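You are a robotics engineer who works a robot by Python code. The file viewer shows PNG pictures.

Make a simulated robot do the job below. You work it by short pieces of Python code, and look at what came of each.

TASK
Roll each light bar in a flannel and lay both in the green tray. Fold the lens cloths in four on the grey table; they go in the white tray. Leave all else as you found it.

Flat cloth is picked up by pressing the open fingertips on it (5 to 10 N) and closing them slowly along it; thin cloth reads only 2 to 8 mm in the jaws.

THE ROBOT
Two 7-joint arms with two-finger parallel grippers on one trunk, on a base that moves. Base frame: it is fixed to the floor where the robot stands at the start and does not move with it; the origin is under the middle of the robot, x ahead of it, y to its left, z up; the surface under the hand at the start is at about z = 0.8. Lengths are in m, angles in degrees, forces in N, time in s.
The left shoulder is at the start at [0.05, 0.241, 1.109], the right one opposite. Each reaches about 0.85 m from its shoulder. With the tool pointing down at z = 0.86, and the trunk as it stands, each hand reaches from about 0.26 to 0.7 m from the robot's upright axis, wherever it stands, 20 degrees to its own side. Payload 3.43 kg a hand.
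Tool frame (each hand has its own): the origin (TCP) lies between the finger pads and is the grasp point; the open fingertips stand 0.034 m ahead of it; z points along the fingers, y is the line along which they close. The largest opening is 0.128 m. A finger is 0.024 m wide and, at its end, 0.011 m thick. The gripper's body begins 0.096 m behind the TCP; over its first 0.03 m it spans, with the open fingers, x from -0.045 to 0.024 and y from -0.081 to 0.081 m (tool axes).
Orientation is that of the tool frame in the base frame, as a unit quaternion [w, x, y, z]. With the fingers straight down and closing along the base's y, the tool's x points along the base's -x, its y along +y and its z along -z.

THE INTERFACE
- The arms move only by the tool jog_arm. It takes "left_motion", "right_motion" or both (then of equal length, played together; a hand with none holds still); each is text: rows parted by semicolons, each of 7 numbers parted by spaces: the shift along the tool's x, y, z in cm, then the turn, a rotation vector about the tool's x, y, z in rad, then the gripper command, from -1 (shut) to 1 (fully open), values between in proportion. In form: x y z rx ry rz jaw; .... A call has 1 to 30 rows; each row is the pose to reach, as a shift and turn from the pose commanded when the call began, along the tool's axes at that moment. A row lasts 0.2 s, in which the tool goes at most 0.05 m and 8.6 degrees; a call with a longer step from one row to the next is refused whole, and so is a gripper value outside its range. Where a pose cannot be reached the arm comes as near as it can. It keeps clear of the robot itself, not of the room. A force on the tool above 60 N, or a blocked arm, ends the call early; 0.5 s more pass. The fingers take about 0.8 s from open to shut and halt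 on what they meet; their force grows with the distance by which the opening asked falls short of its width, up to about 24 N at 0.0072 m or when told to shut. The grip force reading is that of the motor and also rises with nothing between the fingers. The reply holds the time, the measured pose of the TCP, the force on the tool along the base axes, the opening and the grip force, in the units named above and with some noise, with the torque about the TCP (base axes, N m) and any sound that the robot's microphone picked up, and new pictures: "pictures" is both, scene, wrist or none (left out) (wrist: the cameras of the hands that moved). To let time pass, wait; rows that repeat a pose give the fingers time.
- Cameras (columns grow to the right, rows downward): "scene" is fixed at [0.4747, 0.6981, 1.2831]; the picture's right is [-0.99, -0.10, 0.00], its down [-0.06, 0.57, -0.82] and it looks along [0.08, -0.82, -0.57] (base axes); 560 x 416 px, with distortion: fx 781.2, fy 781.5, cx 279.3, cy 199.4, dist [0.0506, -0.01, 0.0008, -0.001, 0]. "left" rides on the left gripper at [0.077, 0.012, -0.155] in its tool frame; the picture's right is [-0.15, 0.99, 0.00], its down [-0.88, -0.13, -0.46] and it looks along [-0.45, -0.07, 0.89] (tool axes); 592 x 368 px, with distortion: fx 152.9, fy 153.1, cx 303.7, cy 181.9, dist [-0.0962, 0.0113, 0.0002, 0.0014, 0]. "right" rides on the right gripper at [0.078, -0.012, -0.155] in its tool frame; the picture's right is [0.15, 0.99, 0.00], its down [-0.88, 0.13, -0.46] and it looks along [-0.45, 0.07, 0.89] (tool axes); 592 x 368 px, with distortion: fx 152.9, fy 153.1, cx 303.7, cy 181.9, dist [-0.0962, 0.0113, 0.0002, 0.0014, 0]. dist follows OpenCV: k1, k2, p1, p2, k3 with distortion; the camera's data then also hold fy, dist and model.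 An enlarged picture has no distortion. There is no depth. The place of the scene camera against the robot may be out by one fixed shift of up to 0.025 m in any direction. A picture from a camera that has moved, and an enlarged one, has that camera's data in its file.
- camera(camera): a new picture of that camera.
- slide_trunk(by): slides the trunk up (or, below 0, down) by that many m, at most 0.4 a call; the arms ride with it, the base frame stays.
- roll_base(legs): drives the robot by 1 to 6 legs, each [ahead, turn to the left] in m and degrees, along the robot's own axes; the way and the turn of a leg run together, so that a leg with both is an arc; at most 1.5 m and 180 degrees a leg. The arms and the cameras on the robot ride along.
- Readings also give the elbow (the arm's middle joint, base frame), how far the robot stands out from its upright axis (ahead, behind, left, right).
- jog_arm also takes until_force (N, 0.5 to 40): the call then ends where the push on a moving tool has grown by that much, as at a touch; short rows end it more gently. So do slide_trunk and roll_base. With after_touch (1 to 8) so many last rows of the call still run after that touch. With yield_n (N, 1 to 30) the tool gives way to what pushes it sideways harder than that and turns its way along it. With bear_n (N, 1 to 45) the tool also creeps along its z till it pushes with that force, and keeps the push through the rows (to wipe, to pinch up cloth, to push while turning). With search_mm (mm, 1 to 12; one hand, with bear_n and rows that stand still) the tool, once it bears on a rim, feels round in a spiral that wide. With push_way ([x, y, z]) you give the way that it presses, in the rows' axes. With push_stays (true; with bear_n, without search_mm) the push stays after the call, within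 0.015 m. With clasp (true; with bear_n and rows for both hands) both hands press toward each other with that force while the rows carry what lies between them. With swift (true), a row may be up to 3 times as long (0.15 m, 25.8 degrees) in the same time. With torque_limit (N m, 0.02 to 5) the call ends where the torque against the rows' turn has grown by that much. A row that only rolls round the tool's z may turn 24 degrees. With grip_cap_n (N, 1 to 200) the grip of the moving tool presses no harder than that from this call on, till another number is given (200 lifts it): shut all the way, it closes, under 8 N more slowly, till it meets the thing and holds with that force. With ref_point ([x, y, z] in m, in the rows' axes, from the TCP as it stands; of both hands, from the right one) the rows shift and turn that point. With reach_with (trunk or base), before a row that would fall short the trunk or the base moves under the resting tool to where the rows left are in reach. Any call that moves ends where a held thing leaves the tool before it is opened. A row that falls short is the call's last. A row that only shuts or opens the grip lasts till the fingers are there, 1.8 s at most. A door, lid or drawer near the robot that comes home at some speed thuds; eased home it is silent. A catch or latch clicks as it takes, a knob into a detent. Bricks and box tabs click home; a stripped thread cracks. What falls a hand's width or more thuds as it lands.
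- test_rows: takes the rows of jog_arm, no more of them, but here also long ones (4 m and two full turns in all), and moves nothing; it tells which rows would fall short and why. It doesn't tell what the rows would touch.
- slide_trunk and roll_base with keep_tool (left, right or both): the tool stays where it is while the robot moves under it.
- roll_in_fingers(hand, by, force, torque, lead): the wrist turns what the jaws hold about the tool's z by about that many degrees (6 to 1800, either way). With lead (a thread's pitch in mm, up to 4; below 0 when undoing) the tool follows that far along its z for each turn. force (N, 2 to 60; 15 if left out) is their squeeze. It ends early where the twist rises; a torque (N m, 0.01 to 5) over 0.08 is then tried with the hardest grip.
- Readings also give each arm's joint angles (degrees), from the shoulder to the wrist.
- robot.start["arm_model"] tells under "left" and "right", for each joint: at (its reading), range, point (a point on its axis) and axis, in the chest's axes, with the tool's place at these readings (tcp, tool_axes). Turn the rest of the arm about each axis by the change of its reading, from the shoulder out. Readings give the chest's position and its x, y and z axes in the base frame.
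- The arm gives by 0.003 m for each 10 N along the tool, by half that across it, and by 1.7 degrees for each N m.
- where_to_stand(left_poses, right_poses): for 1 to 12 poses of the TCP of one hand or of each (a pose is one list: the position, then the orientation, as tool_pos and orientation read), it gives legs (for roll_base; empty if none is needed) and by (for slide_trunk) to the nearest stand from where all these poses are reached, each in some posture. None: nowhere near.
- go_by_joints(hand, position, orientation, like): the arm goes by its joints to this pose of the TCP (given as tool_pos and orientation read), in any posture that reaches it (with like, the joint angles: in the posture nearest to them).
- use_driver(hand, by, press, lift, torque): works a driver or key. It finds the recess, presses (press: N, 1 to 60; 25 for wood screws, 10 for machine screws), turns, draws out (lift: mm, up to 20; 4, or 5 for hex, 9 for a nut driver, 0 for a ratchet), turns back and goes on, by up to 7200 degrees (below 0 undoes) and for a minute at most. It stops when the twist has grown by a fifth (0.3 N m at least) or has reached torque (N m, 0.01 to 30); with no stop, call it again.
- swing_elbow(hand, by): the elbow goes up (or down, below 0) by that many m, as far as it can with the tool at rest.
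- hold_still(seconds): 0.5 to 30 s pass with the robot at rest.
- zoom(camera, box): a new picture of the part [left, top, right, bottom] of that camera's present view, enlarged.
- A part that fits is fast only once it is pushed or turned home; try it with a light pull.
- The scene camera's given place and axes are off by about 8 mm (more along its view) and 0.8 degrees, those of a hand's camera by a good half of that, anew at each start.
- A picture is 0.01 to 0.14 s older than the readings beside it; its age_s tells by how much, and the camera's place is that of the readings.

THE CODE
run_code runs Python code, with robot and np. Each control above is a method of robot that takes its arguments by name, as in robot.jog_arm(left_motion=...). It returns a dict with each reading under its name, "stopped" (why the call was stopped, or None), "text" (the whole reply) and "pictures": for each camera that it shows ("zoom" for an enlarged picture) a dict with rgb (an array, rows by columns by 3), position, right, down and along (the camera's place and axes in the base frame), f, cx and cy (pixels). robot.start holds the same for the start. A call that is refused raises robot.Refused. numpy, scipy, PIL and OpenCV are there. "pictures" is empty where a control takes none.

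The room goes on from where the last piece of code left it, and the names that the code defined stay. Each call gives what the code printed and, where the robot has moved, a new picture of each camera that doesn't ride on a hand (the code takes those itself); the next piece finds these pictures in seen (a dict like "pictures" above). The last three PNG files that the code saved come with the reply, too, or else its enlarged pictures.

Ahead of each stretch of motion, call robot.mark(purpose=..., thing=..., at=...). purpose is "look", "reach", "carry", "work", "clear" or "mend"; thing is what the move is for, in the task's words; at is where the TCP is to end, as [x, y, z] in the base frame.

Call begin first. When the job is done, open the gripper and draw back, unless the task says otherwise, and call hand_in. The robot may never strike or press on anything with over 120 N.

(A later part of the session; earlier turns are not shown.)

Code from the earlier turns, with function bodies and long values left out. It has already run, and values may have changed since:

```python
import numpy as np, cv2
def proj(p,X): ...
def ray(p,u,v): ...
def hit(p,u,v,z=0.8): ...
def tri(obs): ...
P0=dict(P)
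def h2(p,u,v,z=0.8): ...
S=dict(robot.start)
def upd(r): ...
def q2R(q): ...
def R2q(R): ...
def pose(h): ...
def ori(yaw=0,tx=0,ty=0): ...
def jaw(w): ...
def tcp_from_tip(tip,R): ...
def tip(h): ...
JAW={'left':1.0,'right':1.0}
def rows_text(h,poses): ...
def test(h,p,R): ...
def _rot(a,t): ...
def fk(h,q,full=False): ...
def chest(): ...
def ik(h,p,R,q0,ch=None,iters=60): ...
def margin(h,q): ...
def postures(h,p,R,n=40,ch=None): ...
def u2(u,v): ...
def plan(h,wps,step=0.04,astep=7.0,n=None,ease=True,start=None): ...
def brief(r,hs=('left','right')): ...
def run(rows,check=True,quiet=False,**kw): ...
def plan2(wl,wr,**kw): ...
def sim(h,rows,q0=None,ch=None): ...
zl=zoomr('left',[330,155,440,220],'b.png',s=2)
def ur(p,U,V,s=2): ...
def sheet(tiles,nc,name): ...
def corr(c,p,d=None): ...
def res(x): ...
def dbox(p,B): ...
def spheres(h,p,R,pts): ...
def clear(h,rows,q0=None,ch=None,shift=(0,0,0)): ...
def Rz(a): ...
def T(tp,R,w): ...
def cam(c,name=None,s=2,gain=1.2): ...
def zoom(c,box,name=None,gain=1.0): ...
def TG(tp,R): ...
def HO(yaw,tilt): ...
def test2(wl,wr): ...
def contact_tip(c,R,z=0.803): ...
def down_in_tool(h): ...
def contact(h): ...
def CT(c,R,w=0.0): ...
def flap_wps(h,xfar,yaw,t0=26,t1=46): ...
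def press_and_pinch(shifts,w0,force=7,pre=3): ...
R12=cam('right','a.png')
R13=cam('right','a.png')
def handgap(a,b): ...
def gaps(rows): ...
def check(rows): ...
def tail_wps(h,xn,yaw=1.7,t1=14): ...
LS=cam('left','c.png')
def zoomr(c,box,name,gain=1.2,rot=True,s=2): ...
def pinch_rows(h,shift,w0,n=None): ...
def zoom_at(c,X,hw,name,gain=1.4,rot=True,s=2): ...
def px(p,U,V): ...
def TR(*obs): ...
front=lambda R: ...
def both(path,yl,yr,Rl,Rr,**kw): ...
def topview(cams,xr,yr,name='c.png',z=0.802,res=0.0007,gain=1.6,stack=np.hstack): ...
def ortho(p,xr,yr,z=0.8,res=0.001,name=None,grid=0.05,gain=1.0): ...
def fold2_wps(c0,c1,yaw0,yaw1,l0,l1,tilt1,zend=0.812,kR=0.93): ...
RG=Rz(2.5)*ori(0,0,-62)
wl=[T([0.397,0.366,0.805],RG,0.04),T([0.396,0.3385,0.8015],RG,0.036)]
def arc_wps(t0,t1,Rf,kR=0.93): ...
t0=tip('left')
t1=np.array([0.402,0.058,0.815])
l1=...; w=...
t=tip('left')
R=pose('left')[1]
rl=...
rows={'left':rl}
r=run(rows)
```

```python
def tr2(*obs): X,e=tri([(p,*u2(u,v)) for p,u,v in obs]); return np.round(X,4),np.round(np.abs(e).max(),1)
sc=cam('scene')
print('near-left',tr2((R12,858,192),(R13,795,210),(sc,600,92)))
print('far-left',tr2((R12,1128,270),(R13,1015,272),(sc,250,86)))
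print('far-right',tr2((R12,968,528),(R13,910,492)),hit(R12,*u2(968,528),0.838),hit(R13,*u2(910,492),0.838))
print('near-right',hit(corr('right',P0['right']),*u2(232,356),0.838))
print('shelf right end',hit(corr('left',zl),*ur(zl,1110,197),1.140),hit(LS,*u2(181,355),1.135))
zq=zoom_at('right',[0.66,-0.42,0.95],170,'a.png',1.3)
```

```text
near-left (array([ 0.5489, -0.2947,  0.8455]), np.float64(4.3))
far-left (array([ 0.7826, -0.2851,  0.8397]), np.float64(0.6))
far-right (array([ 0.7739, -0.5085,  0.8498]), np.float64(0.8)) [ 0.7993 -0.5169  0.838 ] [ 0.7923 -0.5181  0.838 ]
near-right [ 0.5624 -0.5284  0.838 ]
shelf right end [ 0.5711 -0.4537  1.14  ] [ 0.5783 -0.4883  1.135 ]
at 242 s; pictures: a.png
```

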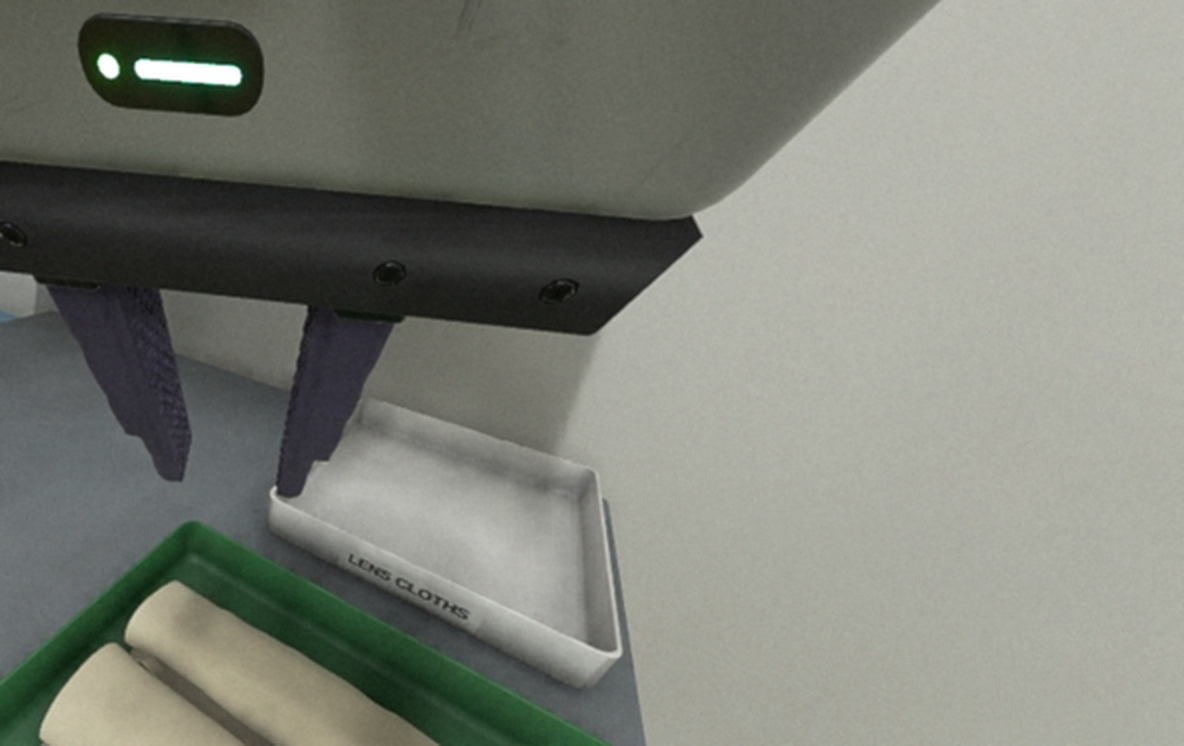

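```python
SH=(np.array([0.549,-0.50,1.118]),np.array([0.83,0.289,1.141]))
def spheres(h,p,R,pts):
    out=[(pts[3]+(pts[5]-pts[3])*s,0.046) for s in np.linspace(0,1,8)]+[(pts[5]+(pts[6]-pts[5])*s,0.039) for s in(0.5,1,1.5)]
    sg=1 if h=='left' else -1
    out+=[(p+R.apply([x,y,z]),0.001) for x in(-0.045,0.024) for y in(-0.069,0,0.069) for z in(-0.096,-0.114,-0.132,-0.15)]+[(p+R.apply([0.083,0.012*sg,-0.168]),0.025)]
    return out
def about_base(P,R,deg):
    c=np.array([*S['chest position'][:2],0]); return c+Rz(deg).apply(np.asarray(P)-c),Rz(deg)*R
TURN=20
RT=Rz(-1)*ori(0,50,-2.5)   # closing along y; outer (left) finger a little lower
print('closing axis',RT.apply([0,1,0]))
tg=contact_tip([0.408,0.172],RT,0.85)
P1,R1_=about_base(tg,RT,-TURN)
wr=[T([0.45,-0.12,0.92],HO(0,44),0.04),T(P1,R1_,0.04)]
rows={'right':plan('right',wr)}; check(rows); print(P1)
robot.mark(purpose='reach',thing='folded teal lens cloth',at=tcp_from_tip(tg,RT).tolist())
r=run(rows,quiet=True)
if r:
    r=upd(robot.roll_base(legs=[[0,TURN]])); brief(r); print(S['chest position'],S['chest axes'])
    za=zoom_at('right',[0.41,0.16,0.805],100,'a.png',1.7)
```

```text
closing axis [ 0.0174  0.9989 -0.0436]
right rows 12 ik True shelf clearance 0.111 at row 0 min margin 4 q end [  90.   -6. -104.  103. -131.  111.  -54.] elbow [ 0.335 -0.188  1.103]
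hand gap 0.148 at row 11
[0.4483 0.0125 0.8592]
t 246.3 stopped: None
  left tcp [0.2802 0.4005 1.1254] tip [0.302  0.4035 1.0994] F [0.3, -1.1, 1.4] w 0.0338 g 0.0 q [130.7, 74.7, -88.7, 128.0, 96.3, -85.5, 43.6]
  right tcp [0.3906 0.1723 0.8806] tip [0.4167 0.1709 0.8589] F [-1.1, -0.1, 1.0] w 0.041 g 0.0 q [100.7, -9.6, -111.8, 102.9, -119.9, 101.2, -46.5]
[-0.0208, -0.0002, 1.108] [[0.9402, 0.3405, -0.0001], [-0.3405, 0.9402, 0.0003], [0.0002, -0.0003, 1.0]]
at 246 s; pictures: scene, a.png
```

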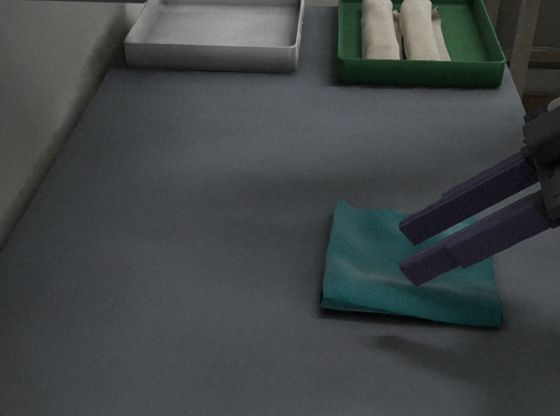

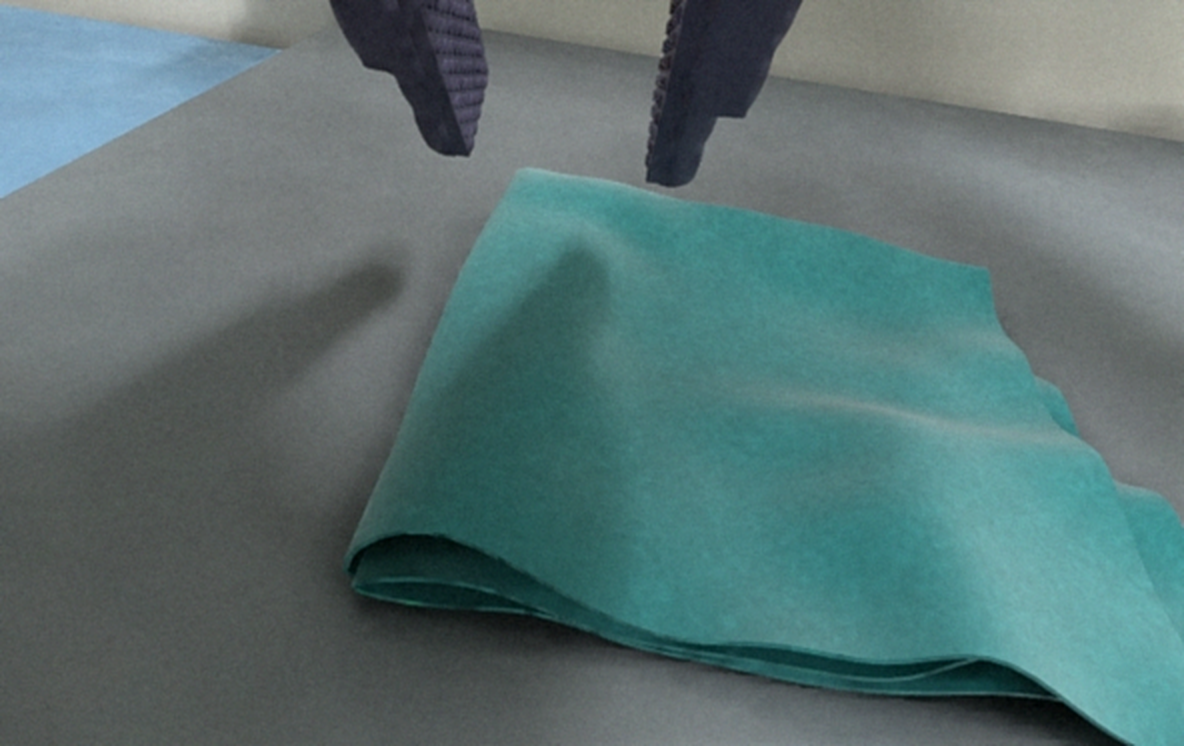

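```python
print(tip('right'),tip('left'),contact('right'),JAW)
p=cam('scene','s.png'); pr=cam('right','r.png')
```

```text
[0.4167 0.1709 0.8589] [0.302  0.4035 1.0994] [0.409  0.1707 0.8497] {'left': -0.453125, 'right': -0.375}
at 246 s; pictures: s.png, r.png
```

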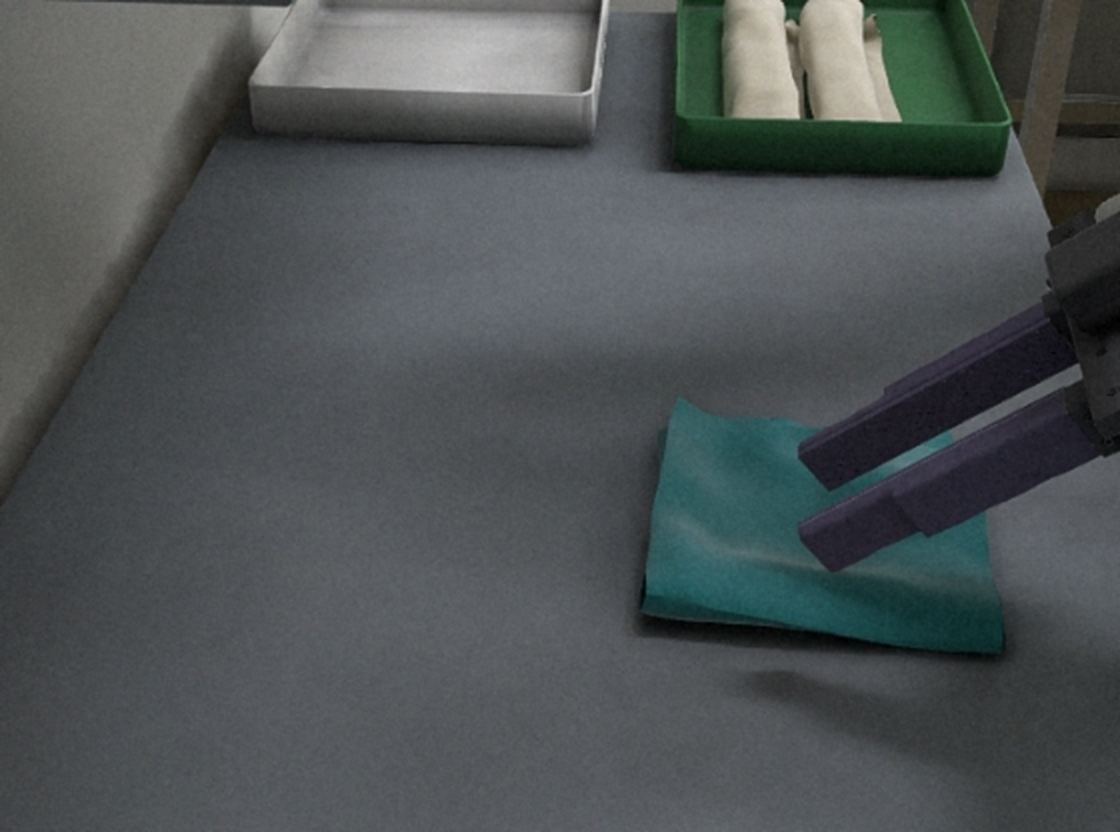

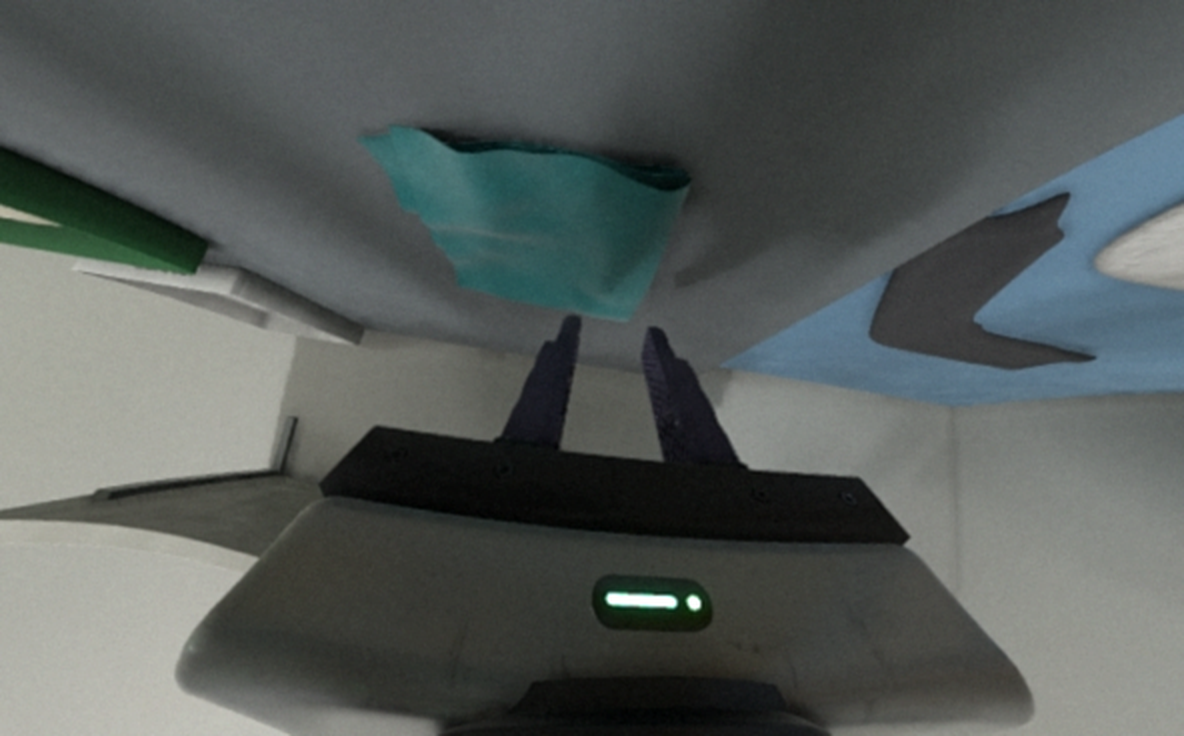

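```python
topview(['scene','right'],(0.28,0.53),(-0.02,0.24),'c.png',z=0.806,res=0.0005)
```

```text
at 246 s; pictures: c.png
```

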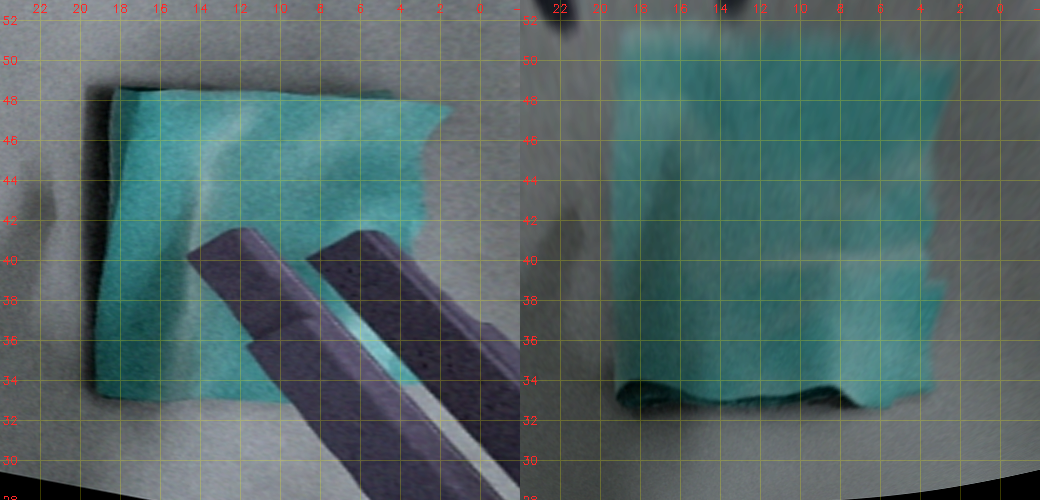

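```python
RT=Rz(-1)*ori(0,50,-2.5)
tp=contact_tip((0.408,0.175),RT,0.8045)
robot.mark(purpose='reach',thing='folded teal lens cloth',at=[float(x) for x in tcp_from_tip(tp,RT)])
rows={'right':plan('right',[T(tp,RT,0.04)],step=0.025)}
r=run(rows)
print(contact('right'))
p=zoom_at('scene',[0.41,0.17,0.81],70,'s.png'); pr=zoom_at('right',[0.41,0.17,0.81],60,'r.png')
```

```text
t 247.6 stopped: None
  right tcp [0.389  0.1768 0.8355] tip [0.4151 0.1754 0.8138] F [-0.4, -0.5, 1.9] w 0.041 g 0.0 q [96.0, -12.3, -117.0, 99.2, -123.4, 98.6, -44.0]
  > right joints allow a turn about the tool's z of: [230.0, -70.0]
[0.4074 0.1752 0.8046]
at 248 s; pictures: scene, s.png, r.png
```

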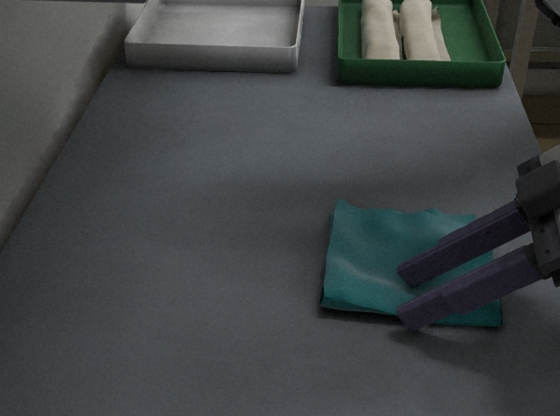

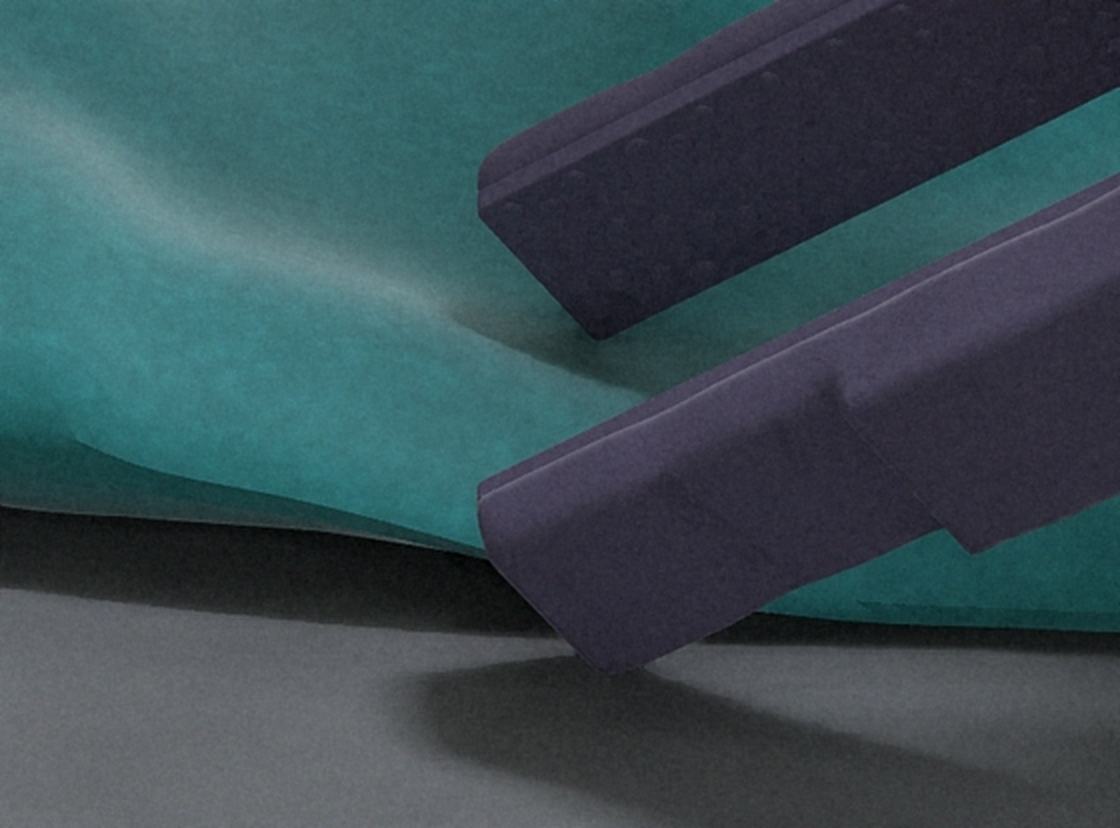

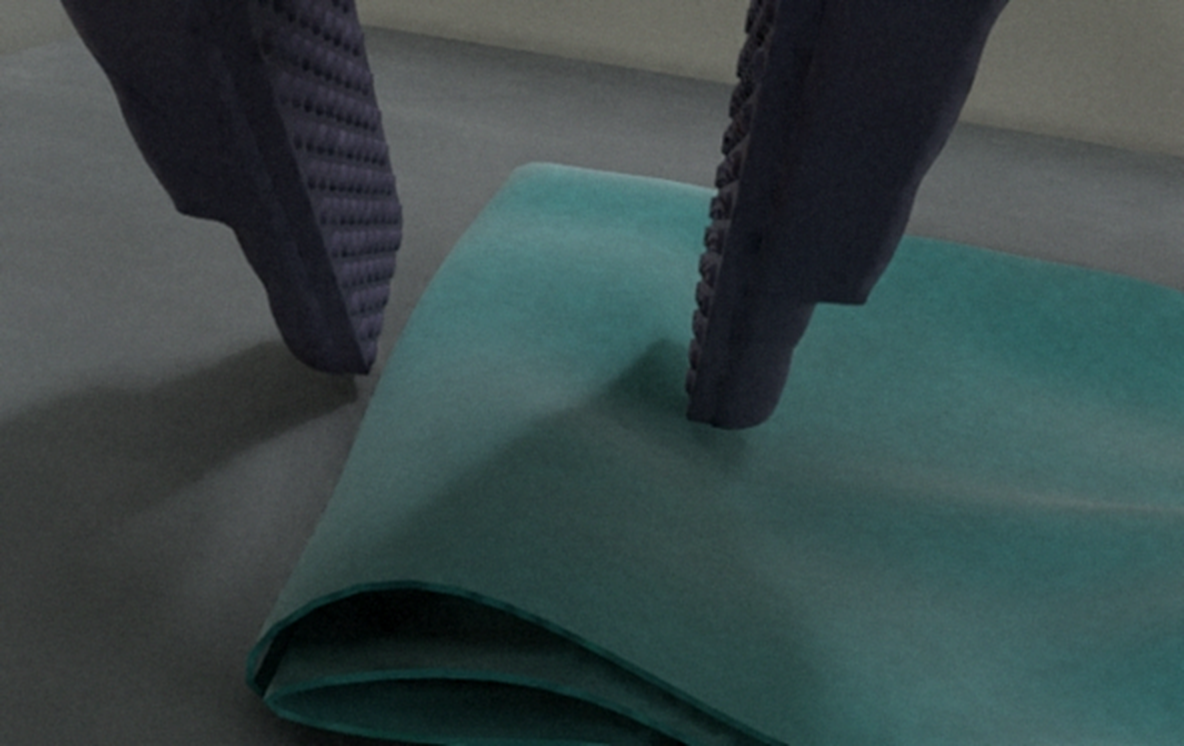

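```python
robot.mark(purpose='reach',thing='folded teal lens cloth',at=[float(x) for x in pose('right')[0]+np.array([0,-0.017,-0.002])])
r=press_and_pinch({'right':[0,-0.017,0]},0.04,force=5,pre=2)
print(contact('right'))
p=zoom_at('scene',[0.41,0.15,0.81],110,'s.png'); pr=zoom_at('right',[0.41,0.16,0.81],70,'r.png')
```

```text
t 249.9 stopped: None
  right tcp [0.3894 0.1599 0.8327] tip [0.4156 0.1585 0.8111] F [-1.6, 1.7, 4.1] w 0.0029 g 5.1 q [96.2, -10.4, -118.0, 102.9, -124.0, 99.1, -41.9]
  > right joints allow a turn about the tool's z of: [230.0, -80.0]
[0.408  0.1583 0.8018]
at 250 s; pictures: scene, s.png, r.png
```

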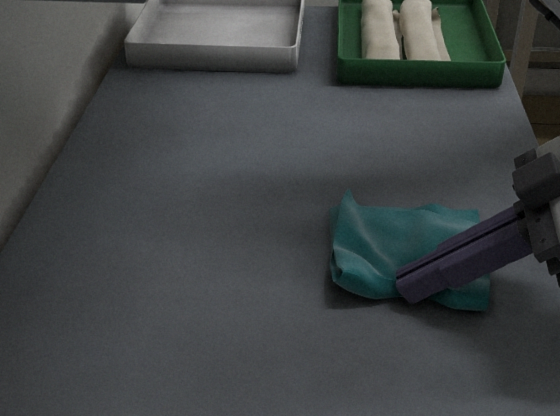

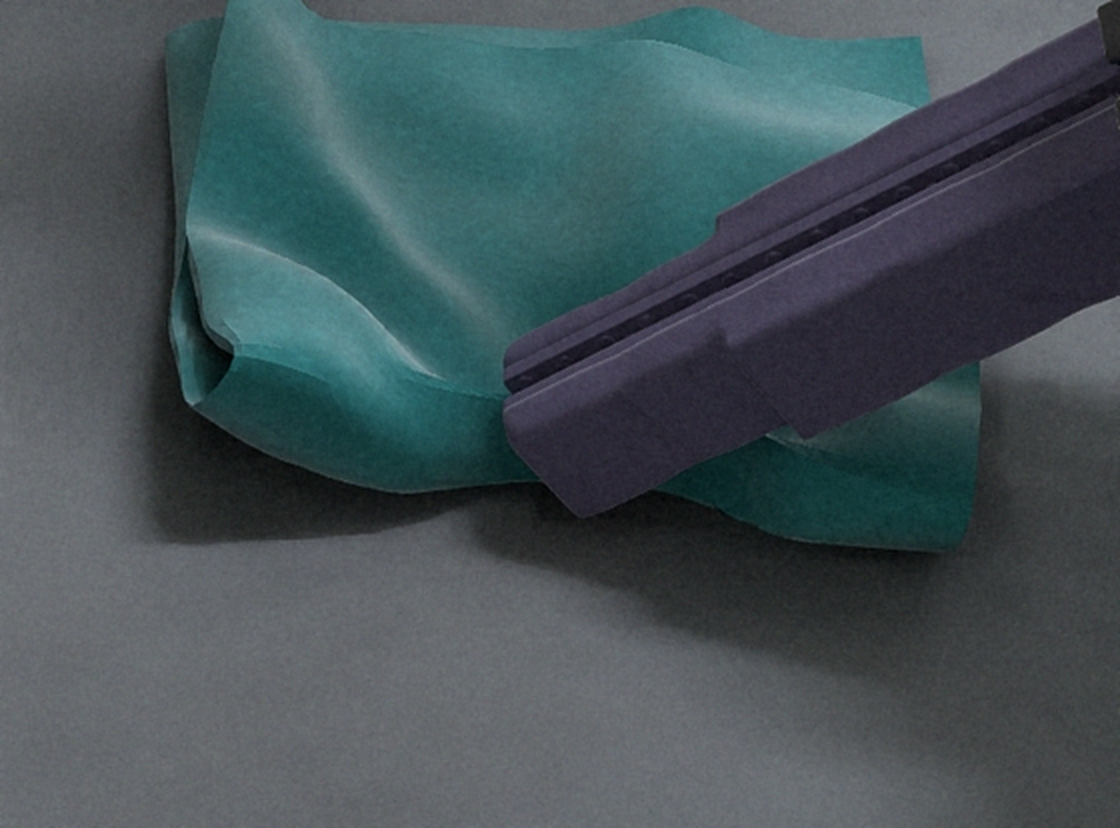

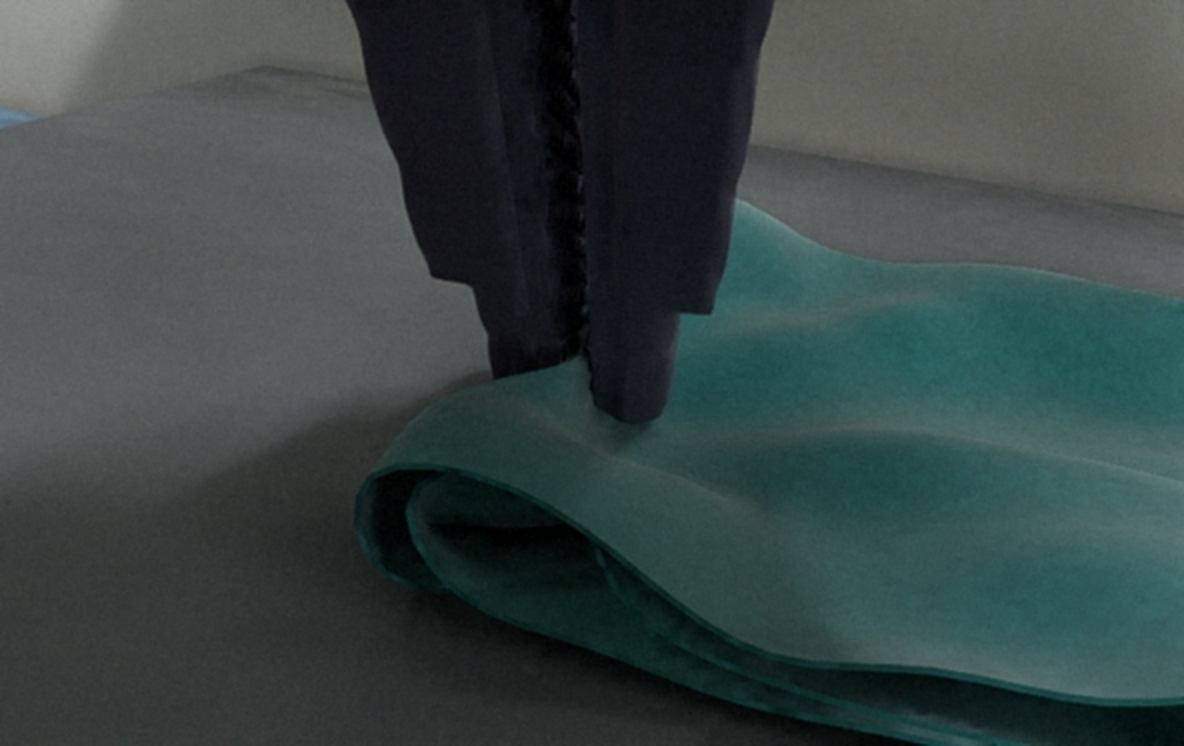

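```python
R50=HO(0,50)
wp=[TG((0.417,0.145,0.85),RT),TG((0.42,0.11,0.905),RT),TG((0.428,0.05,0.955),R50),TG((0.44,0.0,0.975),R50)]
robot.mark(purpose='carry',thing='folded teal lens cloth',at=[float(x) for x in wp[-1][0]])
rows={'right':plan('right',wp,step=0.028)}
r=run(rows)
p=zoom_at('scene',[0.44,0.02,0.89],130,'s.png'); pr=cam('right','r.png')
```

```text
t 252.5 stopped: None
  right tcp [ 0.4144 -0.0003  0.9946] tip [ 0.4403 -0.0003  0.9725] F [-0.9, 0.5, -0.5] w 0.0028 g 5.6 q [125.1, 25.7, -109.6, 139.6, -109.7, 96.4, -49.2]
  > right joints allow a turn about the tool's z of: [230.0, -130.0]
at 254 s; pictures: scene, s.png, r.png
```

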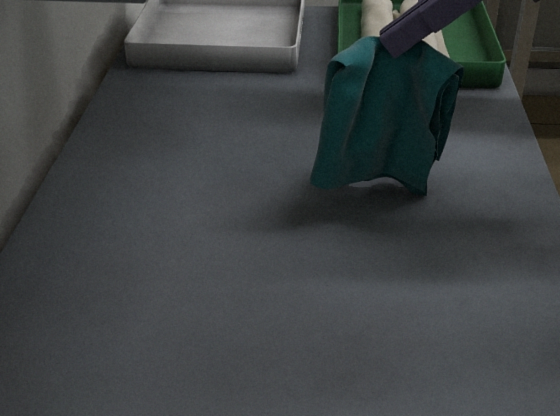

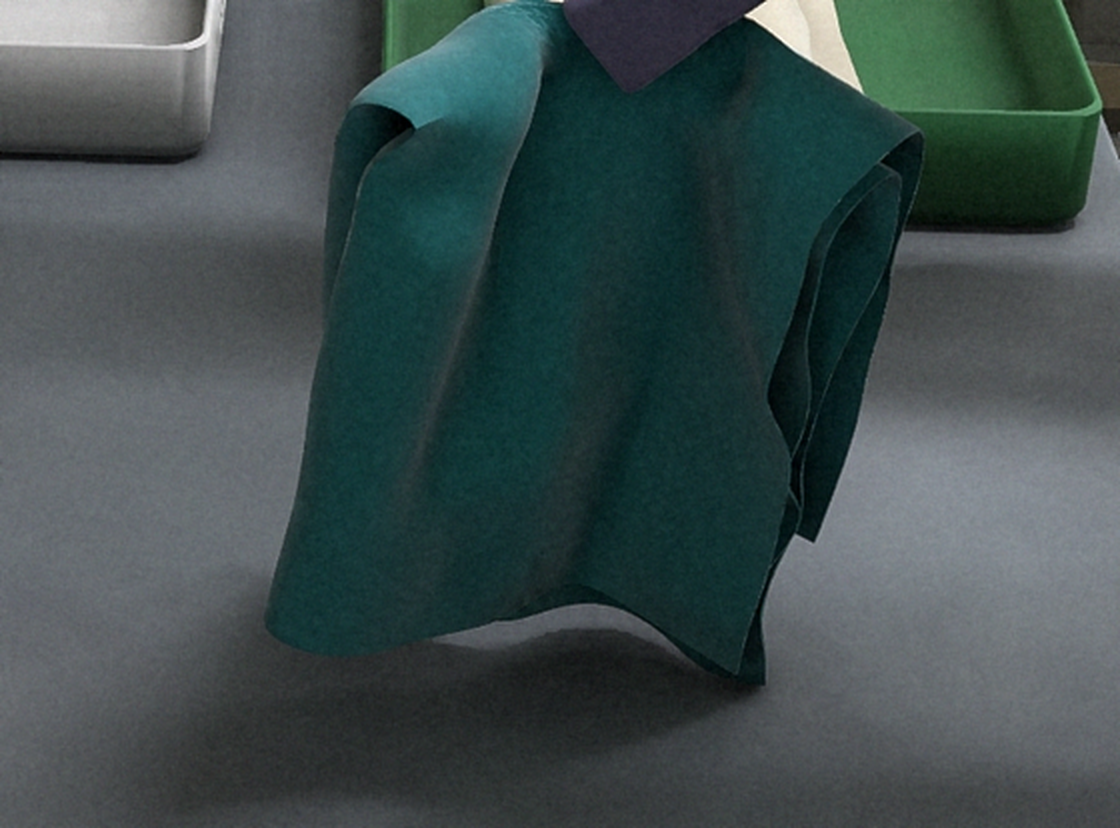

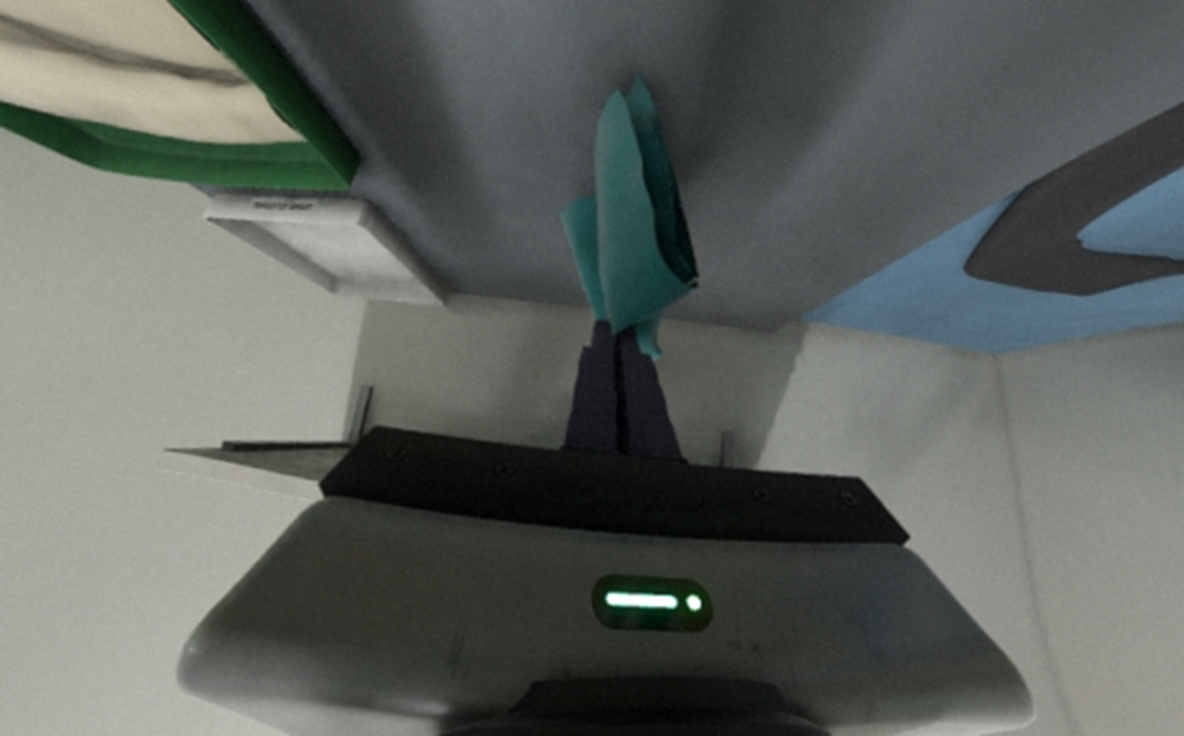

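```python
P,Rr=about_base(pose('right')[0],pose('right')[1],-20)
robot.mark(purpose='carry',thing='folded teal lens cloth',at=[float(x) for x in P])
r=upd(robot.roll_base(legs=[[0,-20]])); brief(r)
print(S['chest position'],[ (k,S[k]) for k in S if 'chest' in k])
wp=[TG((0.54,-0.185,0.97),HO(-10,50)),TG((0.635,-0.25,0.96),HO(0,52)),TG((0.66,-0.33,0.95),HO(2,52))]
wp2=[TG((0.66,-0.38,0.925),HO(2,52)),TG((0.662,-0.42,0.888),HO(2,51)),TG((0.663,-0.455,0.85),HO(2,50)),TG((0.664,-0.478,0.82),HO(2,50))]
rows={'right':plan('right',wp+wp2,step=0.028)}
check(rows)
print(robot.test_rows(right_motion=rows_text('right',rows['right'][:30]))['text'])
pr=cam('right','r.png')
```

```text
t 255.3 stopped: None
  left tcp [0.3977 0.2753 1.1253] tip [0.4192 0.2708 1.0993] F [0.2, -2.3, 0.8] w 0.0338 g 0.1 q [130.7, 74.6, -88.7, 128.1, 96.3, -85.5, 43.7]
  right tcp [ 0.3894 -0.1474  0.9942] tip [ 0.4137 -0.1562  0.9721] F [-1.1, 0.6, -1.3] w 0.0028 g 5.0 q [125.0, 25.6, -109.7, 139.4, -109.7, 96.5, -49.1]
[-0.021, -0.0001, 1.1082] [('chest position', [-0.021, -0.0001, 1.1082]), ('chest axes', [[1.0, 0.0036, 0.0], [-0.0036, 1.0, 0.0001], [0.0, -0.0001, 1.0]])]
right rows 23 ik True shelf clearance 0.016 at row 12 min margin 6 q end [ 105.   60. -137.   76.  -97.   11. -152.] elbow [ 0.194 -0.503  1.138]
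hand gap 0.285 at row 0
every row is in reach
at 256 s; pictures: scene, r.png
```

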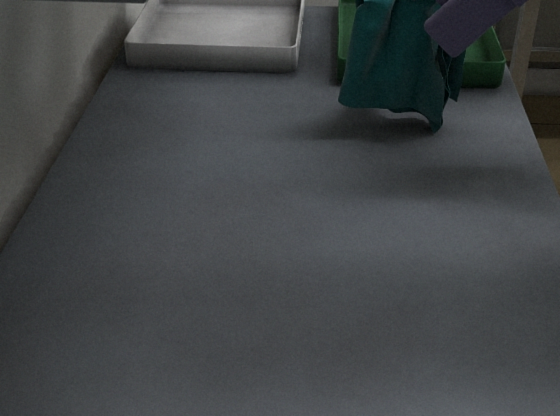

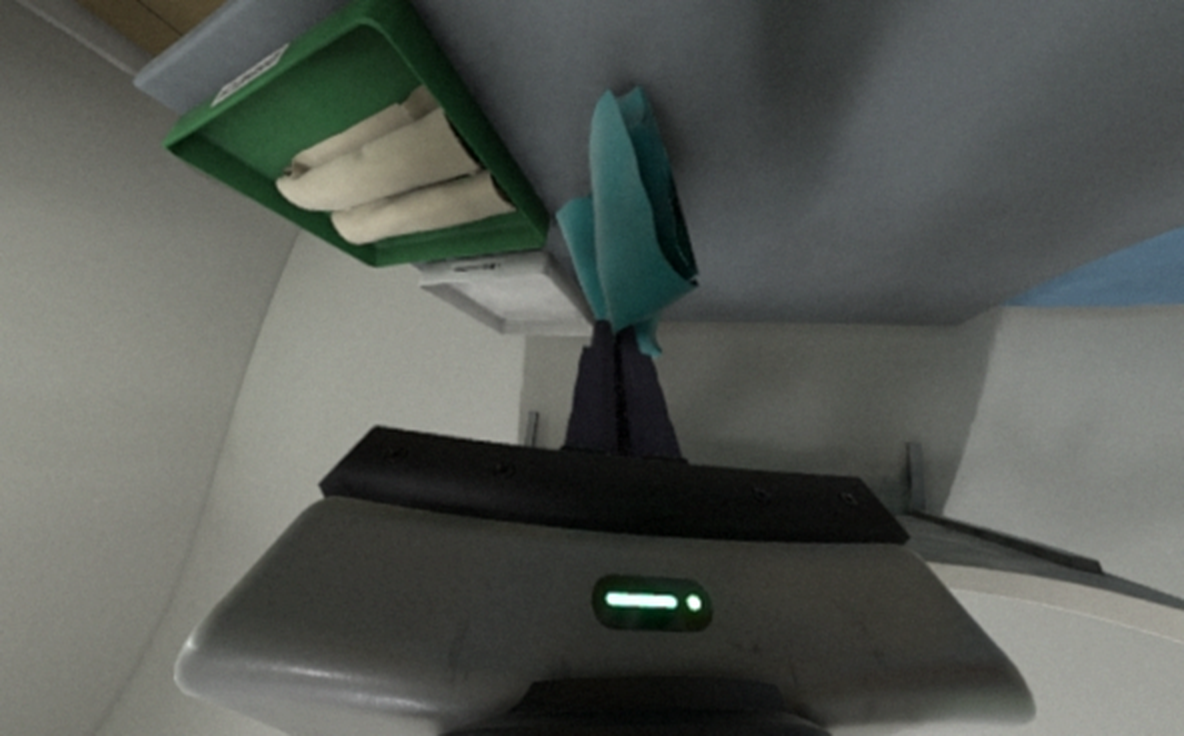

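```python
wp=[TG((0.54,-0.185,0.97),HO(-10,54)),TG((0.632,-0.25,0.962),HO(0,58)),TG((0.658,-0.33,0.952),HO(2,58)),TG((0.66,-0.385,0.925),HO(2,55)),TG((0.662,-0.425,0.89),HO(2,52))]
rows={'right':plan('right',wp,step=0.028)}
check(rows)
robot.mark(purpose='carry',thing='folded teal lens cloth',at=[float(x) for x in TG((0.664,-0.478,0.82),HO(2,50))[0]])
r=run(rows)
p=zoom('scene',[100,0,330,100],'s.png',gain=1.3); pr=zoom_at('right',[0.66,-0.39,0.84],90,'r.png')
```

```text
right rows 20 ik True shelf clearance 0.035 at row 13 min margin 3 q end [ 121.   59. -144.   89. -117.   19. -127.] elbow [ 0.184 -0.5    1.181]
hand gap 0.285 at row 0
t 260.0 stopped: None
  right tcp [ 0.635  -0.4261  0.9107] tip [ 0.6619 -0.4253  0.8899] F [-0.7, -0.3, 0.8] w 0.0028 g 4.3 q [107.1, 65.2, -123.0, 89.0, -117.5, 26.6, -135.8]
  > right joints allow a turn about the tool's z of: [320.0, -50.0]
at 260 s; pictures: scene, s.png, r.png
```

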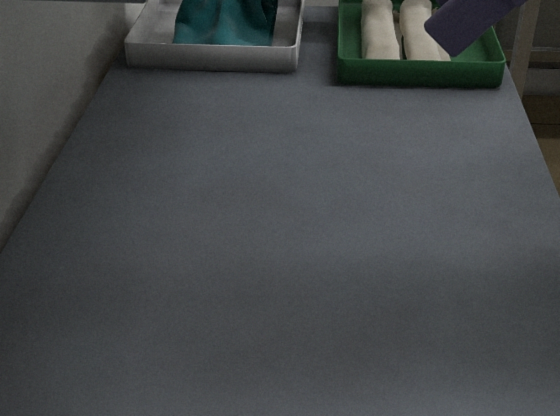

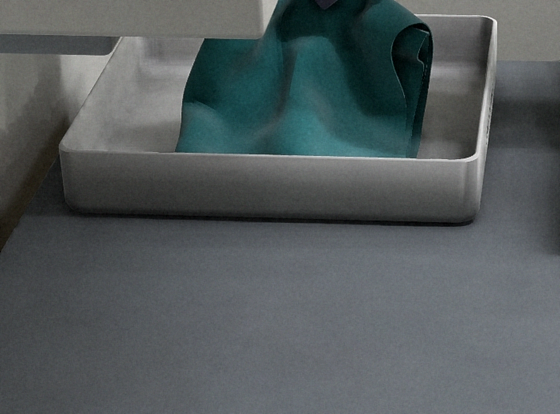

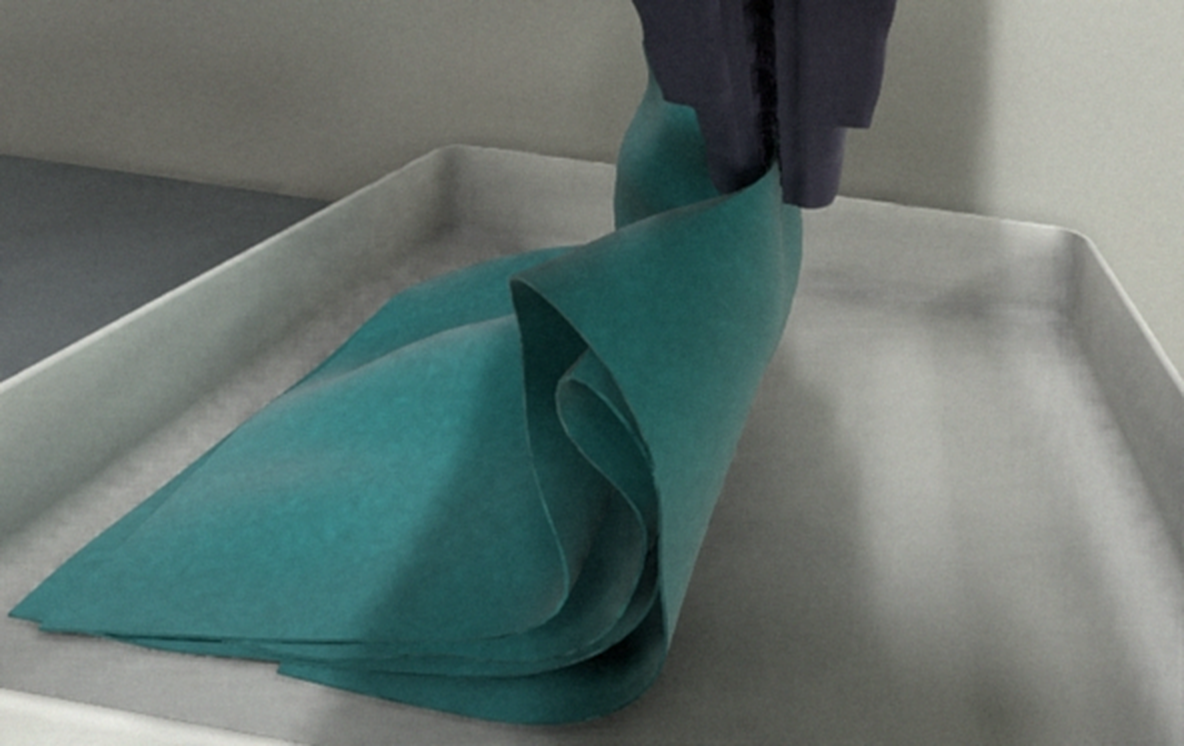

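```python
for nm,U,V,z in [('top corner',10,613,0.81),('2nd',42,628,0.808),('3rd',105,637,0.807),('bottom',278,670,0.805),('far end',395,296,0.808),('bend near',665,680,0.812),('floor L far',440,235,0.804),('floor R far',1075,310,0.804),('rimL',445,147,0.84),('rimR',1085,235,0.84)]:
    print(nm,hit(pr,*px(pr,U,V),z).round(3))
```

```text
top corner [ 0.588 -0.31   0.81 ]
2nd [ 0.589 -0.316  0.808]
3rd [ 0.59  -0.326  0.807]
bottom [ 0.593 -0.355  0.805]
far end [ 0.721 -0.303  0.808]
bend near [ 0.6   -0.421  0.812]
floor L far [ 0.779 -0.287  0.804]
floor R far [ 0.804 -0.527  0.804]
rimL [ 0.775 -0.289  0.84 ]
rimR [ 0.786 -0.521  0.84 ]
at 260 s; pictures: none, as the robot has not moved
```

```python
wp=[TG((0.663,-0.462,0.858),HO(2,51)),TG((0.664,-0.49,0.826),HO(2,50))]
rows={'right':plan('right',wp,step=0.02)}
check(rows)
r=run(rows)
pr=zoom_at('right',[0.66,-0.41,0.81],100,'r.png'); p=zoom('scene',[100,0,330,100],'s.png',gain=1.3)
```

```text
right rows 7 ik True shelf clearance 0.074 at row 0 min margin 9 q end [ 100.   63. -127.   74.  -92.   15. -163.] elbow [ 0.184 -0.511  1.123]
hand gap 0.621 at row 0
t 261.8 stopped: None
  right tcp [ 0.6384 -0.4912  0.8479] tip [ 0.6644 -0.4902  0.8261] F [0.0, 0.5, 0.8] w 0.0031 g 6.0 q [96.8, 64.3, -121.7, 74.0, -91.7, 16.8, -165.2]
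  > right joints allow a turn about the tool's z of: [340.0, 0.0]
at 262 s; pictures: scene, r.png, s.png
```

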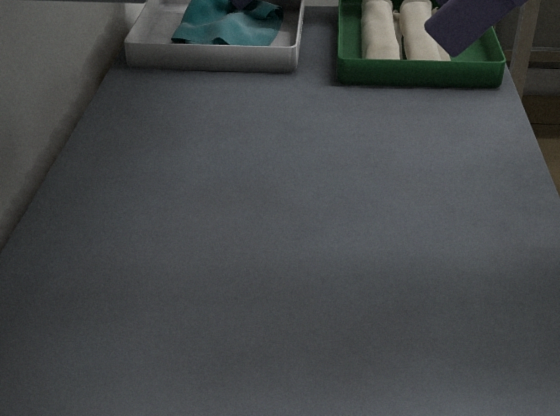

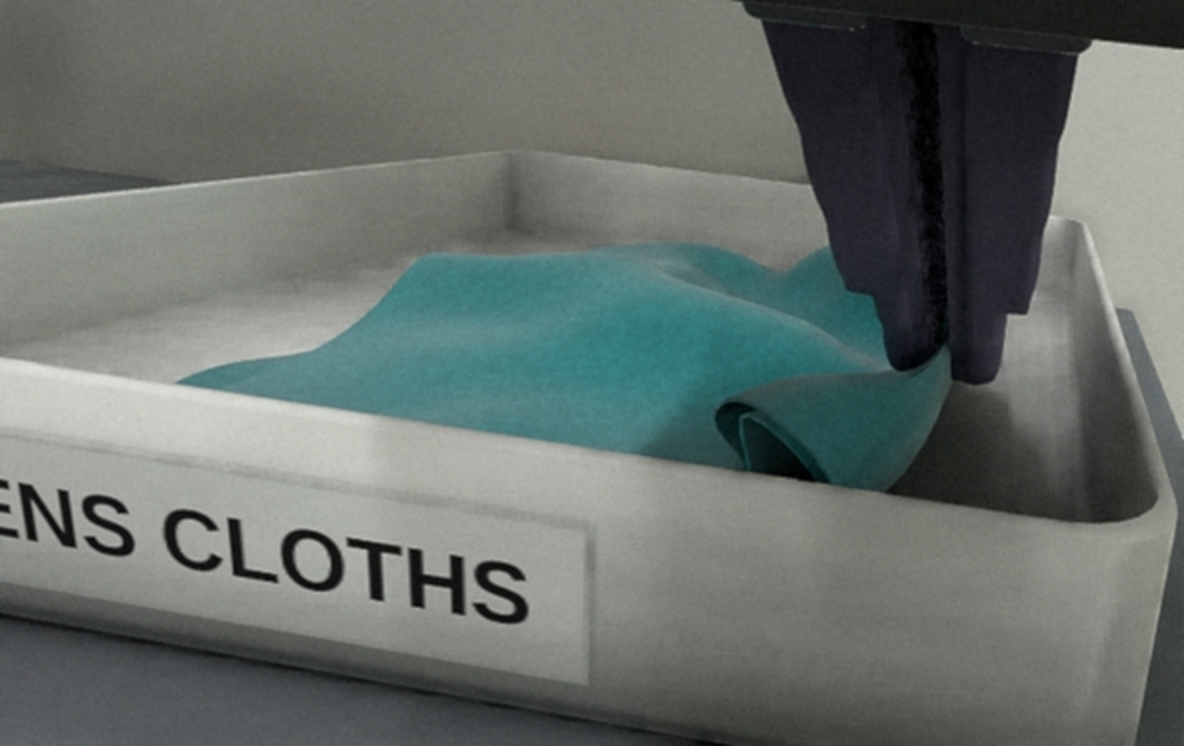

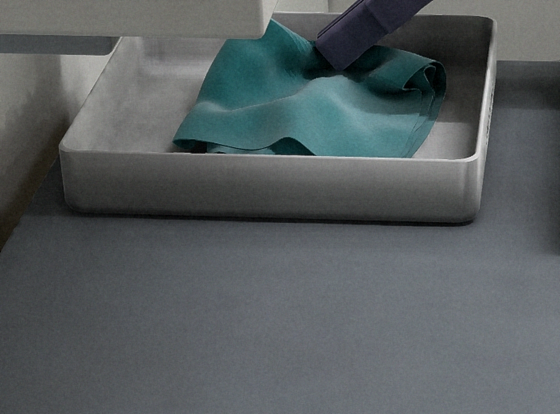

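```python
Rr=HO(2,50)
robot.mark(purpose='clear',thing='folded teal lens cloth',at=[float(x) for x in tcp_from_tip((0.64,-0.485,0.885),Rr)])
rows=[T((0.664,-0.491,0.822),Rr,0.02)]*3
rows+=plan('right',[T((0.658,-0.492,0.85),Rr,0.02),T((0.635,-0.48,0.895),Rr,0.02)],step=0.025,start=rows[-1])
r=run({'right':rows})
pr=zoom_at('right',[0.66,-0.42,0.81],80,'r.png'); p=zoom('scene',[130,0,310,80],'s.png',gain=1.3)
```

```text
t 263.8 stopped: None
  right tcp [ 0.6088 -0.4803  0.9174] tip [ 0.6347 -0.4793  0.8953] F [0.8, -0.9, -2.2] w 0.0202 g 0.1 q [107.2, 72.6, -119.0, 86.8, -100.0, 29.7, -159.4]
  > right joints allow a turn about the tool's z of: [330.0, -10.0]
at 264 s; pictures: scene, r.png, s.png
```

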